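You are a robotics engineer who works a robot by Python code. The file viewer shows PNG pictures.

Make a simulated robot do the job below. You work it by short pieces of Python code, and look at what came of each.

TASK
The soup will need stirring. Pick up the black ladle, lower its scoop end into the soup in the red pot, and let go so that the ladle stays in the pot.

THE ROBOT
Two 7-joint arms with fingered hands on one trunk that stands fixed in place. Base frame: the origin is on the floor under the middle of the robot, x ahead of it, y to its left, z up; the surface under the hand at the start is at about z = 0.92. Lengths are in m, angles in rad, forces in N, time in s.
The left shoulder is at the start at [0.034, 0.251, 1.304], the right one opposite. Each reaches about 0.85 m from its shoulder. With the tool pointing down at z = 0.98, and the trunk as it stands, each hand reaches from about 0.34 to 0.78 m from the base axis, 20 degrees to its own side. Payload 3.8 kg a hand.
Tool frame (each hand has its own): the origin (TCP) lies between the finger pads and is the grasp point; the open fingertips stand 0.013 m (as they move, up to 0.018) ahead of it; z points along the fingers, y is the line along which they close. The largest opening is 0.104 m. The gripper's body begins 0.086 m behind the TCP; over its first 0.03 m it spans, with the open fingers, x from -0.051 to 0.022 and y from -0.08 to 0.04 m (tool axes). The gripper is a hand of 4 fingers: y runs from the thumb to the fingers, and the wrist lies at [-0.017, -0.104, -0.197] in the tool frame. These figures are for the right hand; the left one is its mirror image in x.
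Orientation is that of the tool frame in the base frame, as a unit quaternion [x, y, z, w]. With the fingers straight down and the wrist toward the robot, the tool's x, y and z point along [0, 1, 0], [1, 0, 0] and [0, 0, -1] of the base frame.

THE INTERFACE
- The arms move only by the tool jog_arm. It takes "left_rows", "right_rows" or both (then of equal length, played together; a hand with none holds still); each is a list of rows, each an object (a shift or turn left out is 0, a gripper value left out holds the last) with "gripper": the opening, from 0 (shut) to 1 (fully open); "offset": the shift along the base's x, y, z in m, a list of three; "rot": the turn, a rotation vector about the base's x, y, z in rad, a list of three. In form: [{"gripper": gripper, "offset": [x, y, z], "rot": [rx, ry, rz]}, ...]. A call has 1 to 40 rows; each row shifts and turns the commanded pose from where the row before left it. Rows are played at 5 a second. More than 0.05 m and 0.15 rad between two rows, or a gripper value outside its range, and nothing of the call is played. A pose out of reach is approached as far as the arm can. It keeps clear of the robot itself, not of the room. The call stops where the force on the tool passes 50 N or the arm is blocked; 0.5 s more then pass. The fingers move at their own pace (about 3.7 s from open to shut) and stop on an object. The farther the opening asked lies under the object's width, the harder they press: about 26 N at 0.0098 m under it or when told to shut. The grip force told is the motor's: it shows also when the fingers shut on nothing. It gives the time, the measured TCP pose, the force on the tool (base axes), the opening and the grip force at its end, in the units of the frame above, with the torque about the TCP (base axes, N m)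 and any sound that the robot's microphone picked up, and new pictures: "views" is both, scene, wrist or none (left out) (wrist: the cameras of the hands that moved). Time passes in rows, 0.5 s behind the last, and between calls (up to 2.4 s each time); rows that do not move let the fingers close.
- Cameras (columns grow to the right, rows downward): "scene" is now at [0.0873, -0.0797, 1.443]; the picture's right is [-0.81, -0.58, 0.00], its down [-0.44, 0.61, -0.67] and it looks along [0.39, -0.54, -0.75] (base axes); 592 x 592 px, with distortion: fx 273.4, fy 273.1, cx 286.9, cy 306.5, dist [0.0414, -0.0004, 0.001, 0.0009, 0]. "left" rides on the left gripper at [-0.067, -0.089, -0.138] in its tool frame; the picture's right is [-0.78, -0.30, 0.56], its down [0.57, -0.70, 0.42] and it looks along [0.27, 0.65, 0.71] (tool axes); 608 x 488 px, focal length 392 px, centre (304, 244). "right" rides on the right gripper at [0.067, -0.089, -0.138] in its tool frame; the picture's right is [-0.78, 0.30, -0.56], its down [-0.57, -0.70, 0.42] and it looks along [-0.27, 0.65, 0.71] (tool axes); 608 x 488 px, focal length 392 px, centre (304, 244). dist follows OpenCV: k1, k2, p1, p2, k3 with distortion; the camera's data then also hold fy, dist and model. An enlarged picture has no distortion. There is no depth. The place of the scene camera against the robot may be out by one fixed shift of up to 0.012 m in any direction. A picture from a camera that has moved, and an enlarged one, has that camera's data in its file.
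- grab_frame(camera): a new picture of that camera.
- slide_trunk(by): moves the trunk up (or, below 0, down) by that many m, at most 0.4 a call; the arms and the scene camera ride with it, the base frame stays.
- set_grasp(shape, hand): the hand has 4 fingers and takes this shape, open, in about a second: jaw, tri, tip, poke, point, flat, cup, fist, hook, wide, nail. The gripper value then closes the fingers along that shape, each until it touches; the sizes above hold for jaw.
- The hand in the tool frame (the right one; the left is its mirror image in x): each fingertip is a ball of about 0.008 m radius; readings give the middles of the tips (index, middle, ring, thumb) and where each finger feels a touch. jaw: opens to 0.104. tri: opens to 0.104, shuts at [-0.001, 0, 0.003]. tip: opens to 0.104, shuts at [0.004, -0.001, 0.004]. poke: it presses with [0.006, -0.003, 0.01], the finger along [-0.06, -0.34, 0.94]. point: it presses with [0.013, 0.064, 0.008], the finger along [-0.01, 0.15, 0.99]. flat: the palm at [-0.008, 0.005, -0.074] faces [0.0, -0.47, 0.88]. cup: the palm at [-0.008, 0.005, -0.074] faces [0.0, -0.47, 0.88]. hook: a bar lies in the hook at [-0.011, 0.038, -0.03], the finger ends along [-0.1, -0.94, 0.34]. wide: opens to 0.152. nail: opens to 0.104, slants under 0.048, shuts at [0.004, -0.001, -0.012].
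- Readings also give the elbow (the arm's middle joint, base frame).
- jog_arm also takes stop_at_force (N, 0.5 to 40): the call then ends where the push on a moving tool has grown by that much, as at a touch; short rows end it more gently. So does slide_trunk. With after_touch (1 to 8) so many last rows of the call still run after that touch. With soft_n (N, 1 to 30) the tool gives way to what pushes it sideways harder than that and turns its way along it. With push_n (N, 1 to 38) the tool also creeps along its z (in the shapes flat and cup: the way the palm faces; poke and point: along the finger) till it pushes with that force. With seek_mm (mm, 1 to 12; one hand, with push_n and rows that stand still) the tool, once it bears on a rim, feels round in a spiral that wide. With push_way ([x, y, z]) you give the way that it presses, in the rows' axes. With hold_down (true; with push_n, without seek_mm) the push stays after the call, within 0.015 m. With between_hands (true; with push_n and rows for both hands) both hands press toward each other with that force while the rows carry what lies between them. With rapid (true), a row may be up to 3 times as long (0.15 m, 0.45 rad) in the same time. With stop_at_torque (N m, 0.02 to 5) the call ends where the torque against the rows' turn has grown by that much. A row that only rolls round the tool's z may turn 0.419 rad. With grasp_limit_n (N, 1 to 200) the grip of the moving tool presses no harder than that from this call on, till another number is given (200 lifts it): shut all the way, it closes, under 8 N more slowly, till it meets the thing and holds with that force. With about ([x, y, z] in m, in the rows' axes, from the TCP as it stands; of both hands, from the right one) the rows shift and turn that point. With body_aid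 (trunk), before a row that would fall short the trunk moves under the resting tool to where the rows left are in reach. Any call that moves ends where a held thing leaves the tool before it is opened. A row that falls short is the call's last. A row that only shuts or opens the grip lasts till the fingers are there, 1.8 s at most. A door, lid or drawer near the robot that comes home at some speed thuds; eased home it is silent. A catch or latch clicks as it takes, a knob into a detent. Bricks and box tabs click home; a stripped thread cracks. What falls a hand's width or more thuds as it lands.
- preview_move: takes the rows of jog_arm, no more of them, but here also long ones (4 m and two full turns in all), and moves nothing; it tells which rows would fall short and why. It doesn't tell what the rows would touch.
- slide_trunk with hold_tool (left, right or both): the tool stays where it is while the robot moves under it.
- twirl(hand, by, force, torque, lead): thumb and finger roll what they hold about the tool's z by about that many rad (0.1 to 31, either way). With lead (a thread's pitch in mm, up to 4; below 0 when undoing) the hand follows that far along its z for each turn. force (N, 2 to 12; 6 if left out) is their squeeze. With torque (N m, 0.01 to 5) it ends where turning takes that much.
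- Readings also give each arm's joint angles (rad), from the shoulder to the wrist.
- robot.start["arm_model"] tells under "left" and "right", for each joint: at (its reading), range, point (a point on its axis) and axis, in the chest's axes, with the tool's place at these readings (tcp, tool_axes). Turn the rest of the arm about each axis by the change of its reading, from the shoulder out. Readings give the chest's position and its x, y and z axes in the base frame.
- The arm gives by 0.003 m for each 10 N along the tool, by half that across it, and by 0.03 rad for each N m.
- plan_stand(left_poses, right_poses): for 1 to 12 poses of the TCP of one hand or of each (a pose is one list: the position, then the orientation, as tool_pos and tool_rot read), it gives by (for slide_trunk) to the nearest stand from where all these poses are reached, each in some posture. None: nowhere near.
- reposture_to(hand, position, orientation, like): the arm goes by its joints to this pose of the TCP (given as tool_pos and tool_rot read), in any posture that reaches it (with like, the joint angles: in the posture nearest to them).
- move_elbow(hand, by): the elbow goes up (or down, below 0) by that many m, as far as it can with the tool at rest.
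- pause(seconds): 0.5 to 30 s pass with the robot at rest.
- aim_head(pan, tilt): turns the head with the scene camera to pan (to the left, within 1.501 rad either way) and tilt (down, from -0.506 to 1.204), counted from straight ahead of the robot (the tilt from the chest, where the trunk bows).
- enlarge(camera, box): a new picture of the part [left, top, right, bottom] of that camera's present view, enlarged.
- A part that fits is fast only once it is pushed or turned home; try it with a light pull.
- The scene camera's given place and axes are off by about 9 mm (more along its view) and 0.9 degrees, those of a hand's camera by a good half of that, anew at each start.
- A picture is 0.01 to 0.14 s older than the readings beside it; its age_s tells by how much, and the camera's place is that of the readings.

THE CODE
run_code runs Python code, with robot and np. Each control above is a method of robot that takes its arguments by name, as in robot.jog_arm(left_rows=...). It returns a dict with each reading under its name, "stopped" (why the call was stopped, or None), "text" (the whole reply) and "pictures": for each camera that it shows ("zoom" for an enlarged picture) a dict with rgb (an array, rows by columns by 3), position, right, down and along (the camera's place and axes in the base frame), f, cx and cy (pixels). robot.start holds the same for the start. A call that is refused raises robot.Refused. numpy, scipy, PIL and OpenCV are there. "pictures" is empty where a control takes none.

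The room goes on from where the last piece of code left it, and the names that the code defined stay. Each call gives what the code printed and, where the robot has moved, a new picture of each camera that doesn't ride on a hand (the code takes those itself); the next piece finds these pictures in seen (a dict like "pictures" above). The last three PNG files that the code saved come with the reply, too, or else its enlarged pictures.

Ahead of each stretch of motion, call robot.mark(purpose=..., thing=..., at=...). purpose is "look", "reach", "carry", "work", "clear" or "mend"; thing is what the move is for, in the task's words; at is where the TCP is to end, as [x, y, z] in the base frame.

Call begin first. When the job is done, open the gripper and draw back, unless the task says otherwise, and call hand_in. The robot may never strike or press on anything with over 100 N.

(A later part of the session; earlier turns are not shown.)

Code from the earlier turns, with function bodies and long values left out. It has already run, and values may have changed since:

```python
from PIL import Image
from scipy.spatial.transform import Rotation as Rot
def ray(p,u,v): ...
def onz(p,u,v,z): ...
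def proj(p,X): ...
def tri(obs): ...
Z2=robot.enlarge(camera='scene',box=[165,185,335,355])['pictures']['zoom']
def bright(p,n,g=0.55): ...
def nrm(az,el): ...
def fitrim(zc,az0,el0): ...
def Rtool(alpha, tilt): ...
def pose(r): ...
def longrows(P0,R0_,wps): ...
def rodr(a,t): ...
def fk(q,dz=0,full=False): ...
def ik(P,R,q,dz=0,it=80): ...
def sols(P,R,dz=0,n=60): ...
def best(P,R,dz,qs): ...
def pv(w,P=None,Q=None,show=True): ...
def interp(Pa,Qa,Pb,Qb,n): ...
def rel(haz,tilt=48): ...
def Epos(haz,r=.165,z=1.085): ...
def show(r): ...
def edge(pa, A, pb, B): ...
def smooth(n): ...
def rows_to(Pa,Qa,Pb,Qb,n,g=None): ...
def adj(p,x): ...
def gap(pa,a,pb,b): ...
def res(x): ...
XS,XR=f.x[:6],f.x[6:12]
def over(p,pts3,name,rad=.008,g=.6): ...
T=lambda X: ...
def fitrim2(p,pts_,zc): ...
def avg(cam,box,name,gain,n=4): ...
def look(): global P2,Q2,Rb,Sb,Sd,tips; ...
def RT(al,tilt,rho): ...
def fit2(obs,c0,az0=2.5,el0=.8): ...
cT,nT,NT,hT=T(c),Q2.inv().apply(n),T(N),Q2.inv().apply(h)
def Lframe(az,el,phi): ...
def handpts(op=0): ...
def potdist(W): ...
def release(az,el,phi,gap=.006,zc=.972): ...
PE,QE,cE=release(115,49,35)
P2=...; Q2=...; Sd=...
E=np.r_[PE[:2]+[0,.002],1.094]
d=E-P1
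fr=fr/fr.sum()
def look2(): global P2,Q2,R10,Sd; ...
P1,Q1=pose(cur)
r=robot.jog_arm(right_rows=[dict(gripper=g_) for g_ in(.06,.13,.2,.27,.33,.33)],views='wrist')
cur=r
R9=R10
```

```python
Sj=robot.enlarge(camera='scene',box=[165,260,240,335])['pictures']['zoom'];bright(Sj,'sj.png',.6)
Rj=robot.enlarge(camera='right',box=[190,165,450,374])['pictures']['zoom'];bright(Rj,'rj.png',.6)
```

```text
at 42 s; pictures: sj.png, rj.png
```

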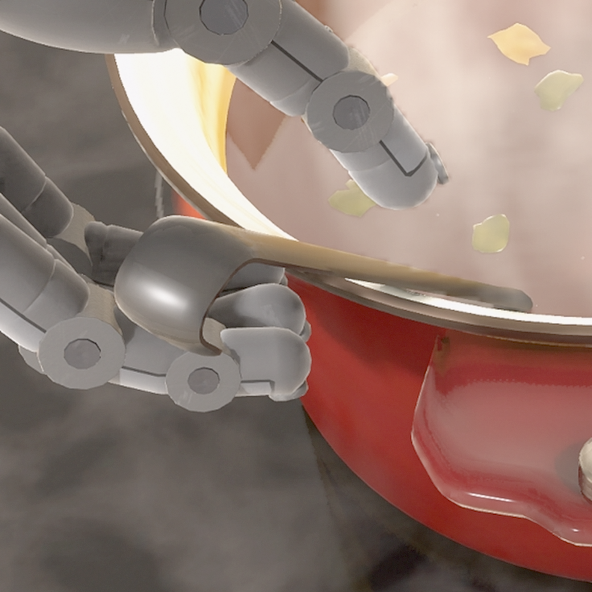

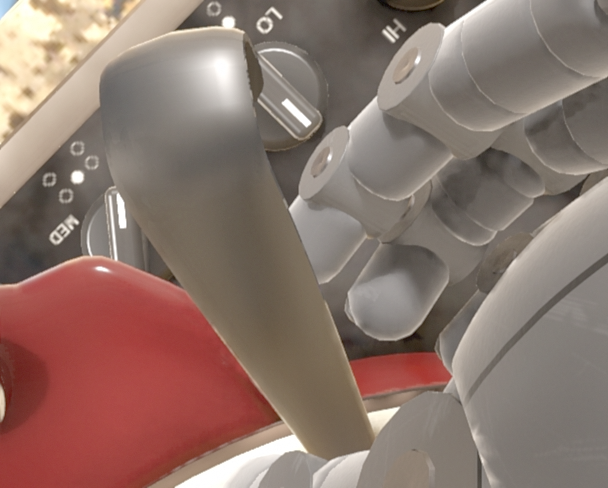

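```python
sj,rj=adj(Sj,XS),adj(Rj,XR)
EL=edge(sj,[(255,260),(500,307)],rj,[(135,220),(215,328),(300,443)]);ER=edge(sj,[(240,229),(515,289)],rj,[(268,160),(322,290),(368,420)])
print(T(EL),T(ER),EL,ER)
mid=(EL+ER)/2;hd=mid[0]-mid[2];hd/=np.linalg.norm(hd);print(np.degrees([np.arctan2(hd[1],hd[0]),np.arcsin(hd[2])]))
lad=np.array([E_[2]+(E_[0]-E_[2])*k for E_ in(EL,ER,mid) for k in np.linspace(-.8,1.3,40)])
dn=-(np.array([0,0,1.])-hd*hd[2]);dn/=np.linalg.norm(dn)
lad=np.r_[lad,[E_[0]+hd*a+dn*b for E_ in(EL,ER) for a in(-.008,.005,.02) for b in(.012,.026)]]
P1,Q1=pose(cur)
def bez(B,n): return [(1-k)**3*B[0]+3*k*(1-k)**2*B[1]+3*k*k*(1-k)*B[2]+k**3*B[3] for k in smooth(n)[1:]]
for B in([[0,0,0],[.07,.015,.012],[.10,.0,.07],[.08,-.04,.20]],[[0,0,0],[.07,.02,.015],[.09,.0,.08],[.05,-.06,.20]],[[0,0,0],[.06,.012,.018],[.085,.0,.08],[.08,-.02,.19]]):
    path=bez(P1+np.array(B),18);hp_=handpts(.017)
    cl=[((potdist(P+Q1.apply(hp_[:,:3]))-hp_[:,3]).min(),(np.linalg.norm((P+Q1.apply(hp_[:,:3]))[:,None]-lad,axis=2).min(1)-hp_[:,3]).min()) for P in [P1]+path]
    print(np.round(np.array(cl).T[:,:12],3));print(pv([(P,Q1) for P in path],P1,Q1)[:200])
```

```text
[[ 0.0491 -0.014  -0.0235]
 [ 0.0248 -0.0078 -0.0026]
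 [-0.0148  0.0022  0.0316]] [[ 0.042  -0.0096 -0.044 ]
 [ 0.0183 -0.0042 -0.0222]
 [-0.0171  0.0034  0.0122]] [[ 0.3766 -0.2437  1.1263]
 [ 0.3855 -0.2626  1.1012]
 [ 0.4001 -0.2934  1.0603]] [[ 0.3948 -0.2358  1.136 ]
 [ 0.4026 -0.2552  1.1109]
 [ 0.4131 -0.2853  1.0725]]
[112.8449  50.2736]
[[0.004 0.004 0.006 0.008 0.012 0.017 0.024 0.033 0.045 0.059 0.075 0.094]
 [0.014 0.014 0.014 0.014 0.019 0.028 0.04  0.051 0.061 0.071 0.081 0.093]]
right hand would fall short: row 10 (row 10: joint 1, 2 at its end (1 is at the shoulder); short by 0.019 m and 0.0 rad; another posture of the arm reaches the last pose; with body_aid the robot looks
[[0.004 0.005 0.006 0.009 0.014 0.02  0.027 0.037 0.049 0.063 0.079 0.098]
 [0.014 0.014 0.014 0.014 0.019 0.028 0.039 0.048 0.056 0.065 0.074 0.084]]
every row is in reach
[[0.004 0.004 0.006 0.009 0.013 0.019 0.027 0.037 0.049 0.063 0.079 0.097]
 [0.014 0.014 0.015 0.015 0.019 0.027 0.035 0.044 0.053 0.063 0.074 0.085]]
right hand would fall short: row 15 (row 15: joint 1, 2 at its end (1 is at the shoulder); short by 0.016 m and 0.0 rad; another posture of the arm reaches the last pose; with body_aid the robot looks
at 42 s; pictures: scene
```

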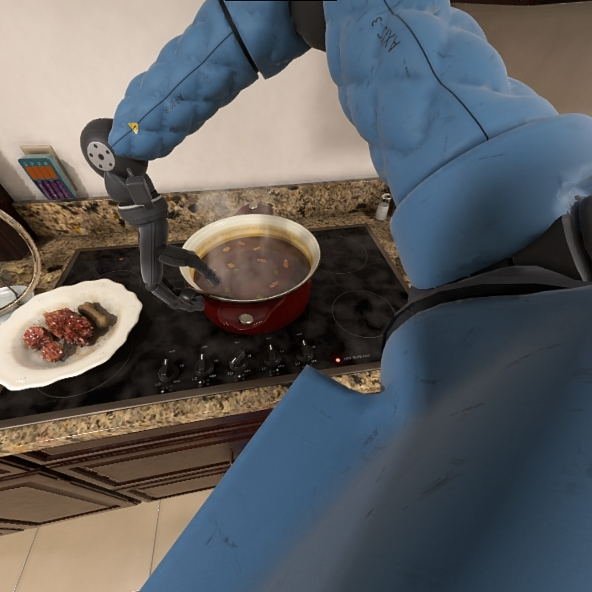

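```python
path=bez(P1+np.array([[0,0,0],[.07,.02,.015],[.09,.0,.08],[.04,-.08,.21]]),20)
rv=(RT(45,12,25)*Q1.inv()).as_rotvec();ks=smooth(20)[1:]
w=[(P,Rot.from_rotvec(rv*k)*Q1) for P,k in zip(path,ks)]
gs=np.clip(.33+(np.arange(20)-6)*.055,.33,1)
cl=[]
for (P,Q),g_ in zip(w,gs):
    hp_=handpts(g_*.052);W=P+Q.apply(hp_[:,:3]);cl.append(((potdist(W)-hp_[:,3]).min(),(np.linalg.norm(W[:,None]-lad,axis=2).min(1)-hp_[:,3]).min()))
cl=np.array(cl);print(np.round(cl.T,3));t_=pv(w,P1,Q1);print(t_)
if t_.startswith('every') and cl[:,0].min()>.0035 and cl[:,1].min()>.011:
    rows=longrows(P1,Q1,w)
    for ro,g_ in zip(rows,gs): ro['gripper']=float(g_)
    robot.mark(purpose='clear',thing='black ladle',at=path[-1].tolist())
    r=robot.jog_arm(right_rows=rows,views='wrist');show(r);cur=r
    bright(r['pictures']['right'],'rz.png',.8)
    Sz=robot.enlarge(camera='scene',box=[165,185,335,355])['pictures']['zoom'];bright(Sz,'sz.png',.75)
```

```text
[[0.004 0.006 0.008 0.012 0.017 0.024 0.032 0.041 0.051 0.064 0.078 0.095
  0.112 0.131 0.15  0.167 0.182 0.194 0.201 0.204]
 [0.014 0.014 0.014 0.016 0.022 0.03  0.04  0.052 0.063 0.071 0.08  0.088
  0.098 0.109 0.12  0.132 0.143 0.152 0.158 0.16 ]]
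every row is in reach
t: 46.1
right_tool_pos: [0.4434, -0.3525, 1.2968]
right_tool_rot: [0.346, 0.908, -0.159, -0.175]
right_wrist_force: [0.7, -0.1, -0.1]
right_ft_torque: [0.0, 0.01, 0.02]
right_opening: 0.101
right_grasp_force: 0.0
right_shape: jaw
right_fingertips: [[0.0125, 0.0586, 0.0028], [-0.0113, 0.0601, 0.0039], [-0.035, 0.0594, -0.0007], [-0.0003, -0.0601, 0.0016]]
right_joint angles: [-0.595, 2.304, 0.756, 1.403, -0.728, 1.538, 2.71]
right_elbow: [0.1863, -0.4756, 1.4769]
right joints allow a turn about the tool's z of: [0.349, -0.873]
trunk travel left (down, up): [-0.455, 0.301]
chest position: [0.0191, -0.001, 1.3033]
head pan, tilt: [-0.949, 0.841]
at 46 s; pictures: scene, rz.png, sz.png
```

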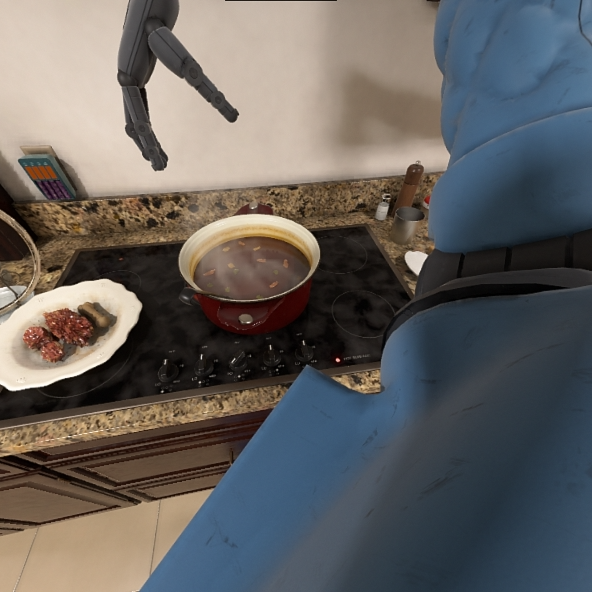

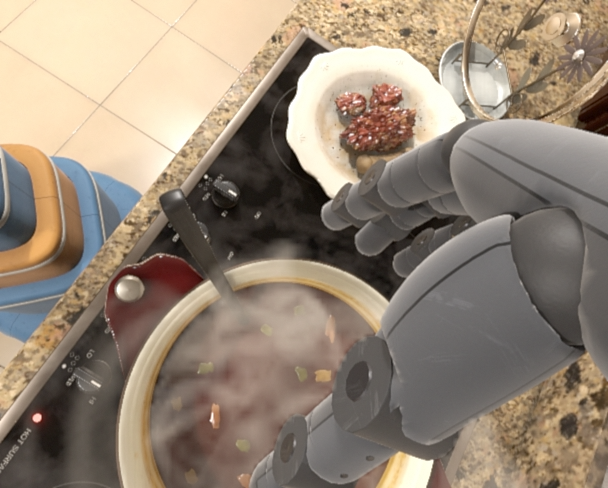

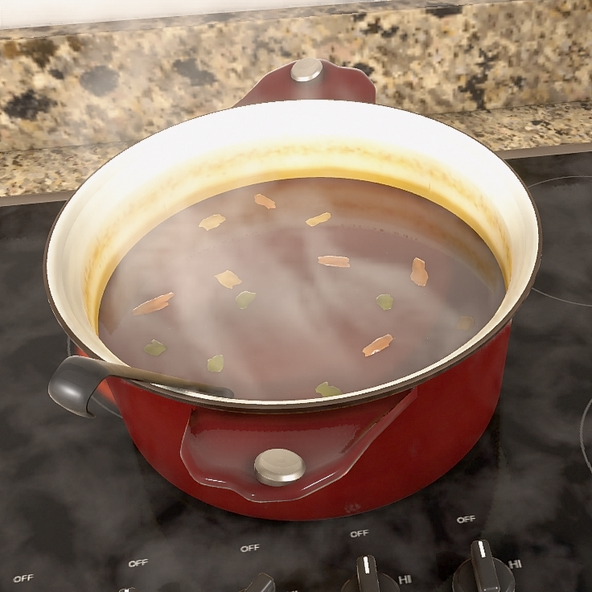

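```python
A=robot.enlarge(camera='right',box=[100,170,300,330])['pictures']['zoom']
r=robot.pause(seconds=3);print([l for l in r['text'].split('\n') if 'sound' in l])
B_=robot.enlarge(camera='right',box=[100,170,300,330])['pictures']['zoom']
Image.fromarray(np.hstack([A['rgb'],B_['rgb']])).save('cmp.png')
Sz=robot.enlarge(camera='scene',box=[165,185,335,355])['pictures']['zoom']
Image.fromarray(np.hstack([Z2['rgb'],Sz['rgb']])).save('cmp2.png')
```

```text
[]
at 49 s; pictures: scene, cmp.png, cmp2.png
```

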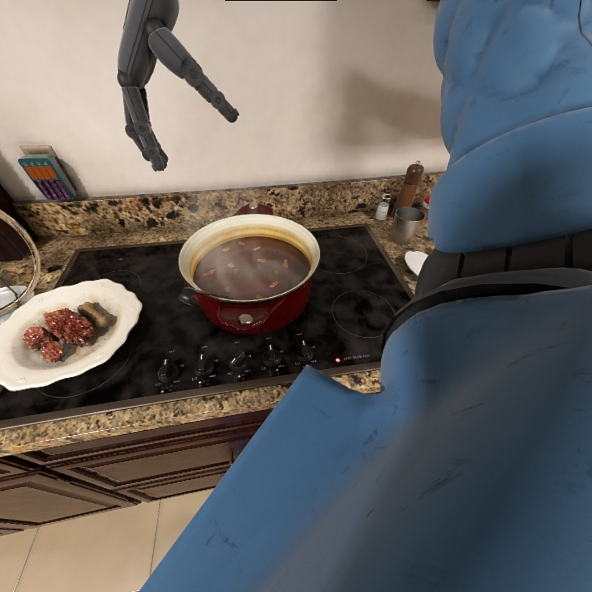

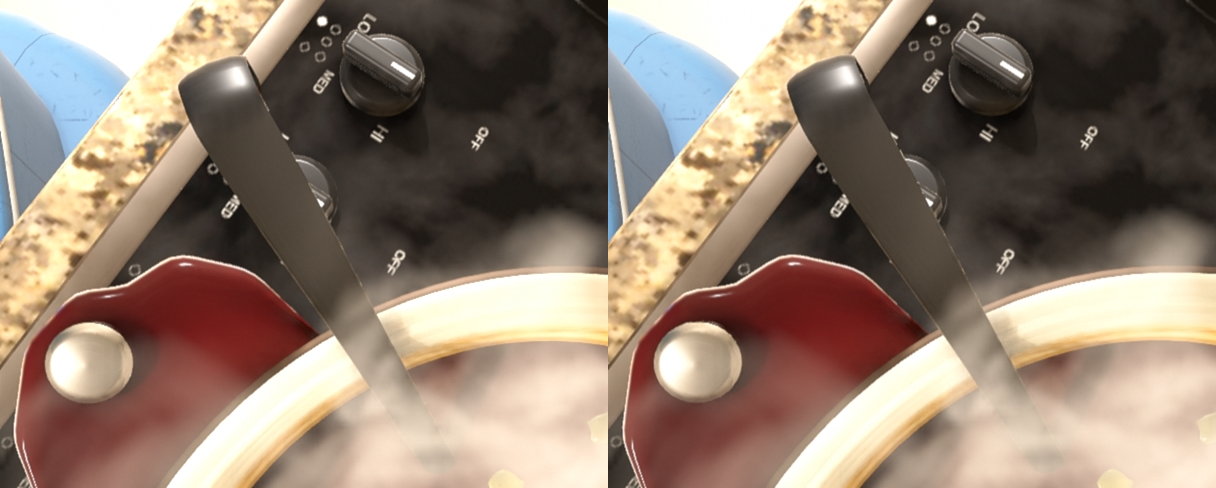

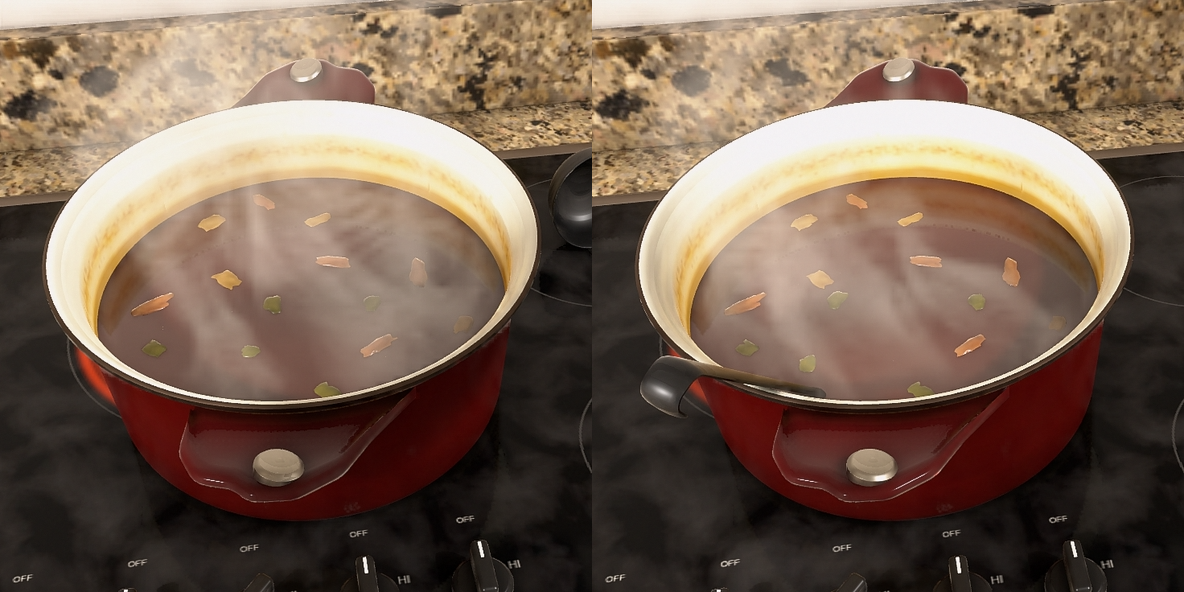

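Request:
hand_in()

```text
Handed in.
```

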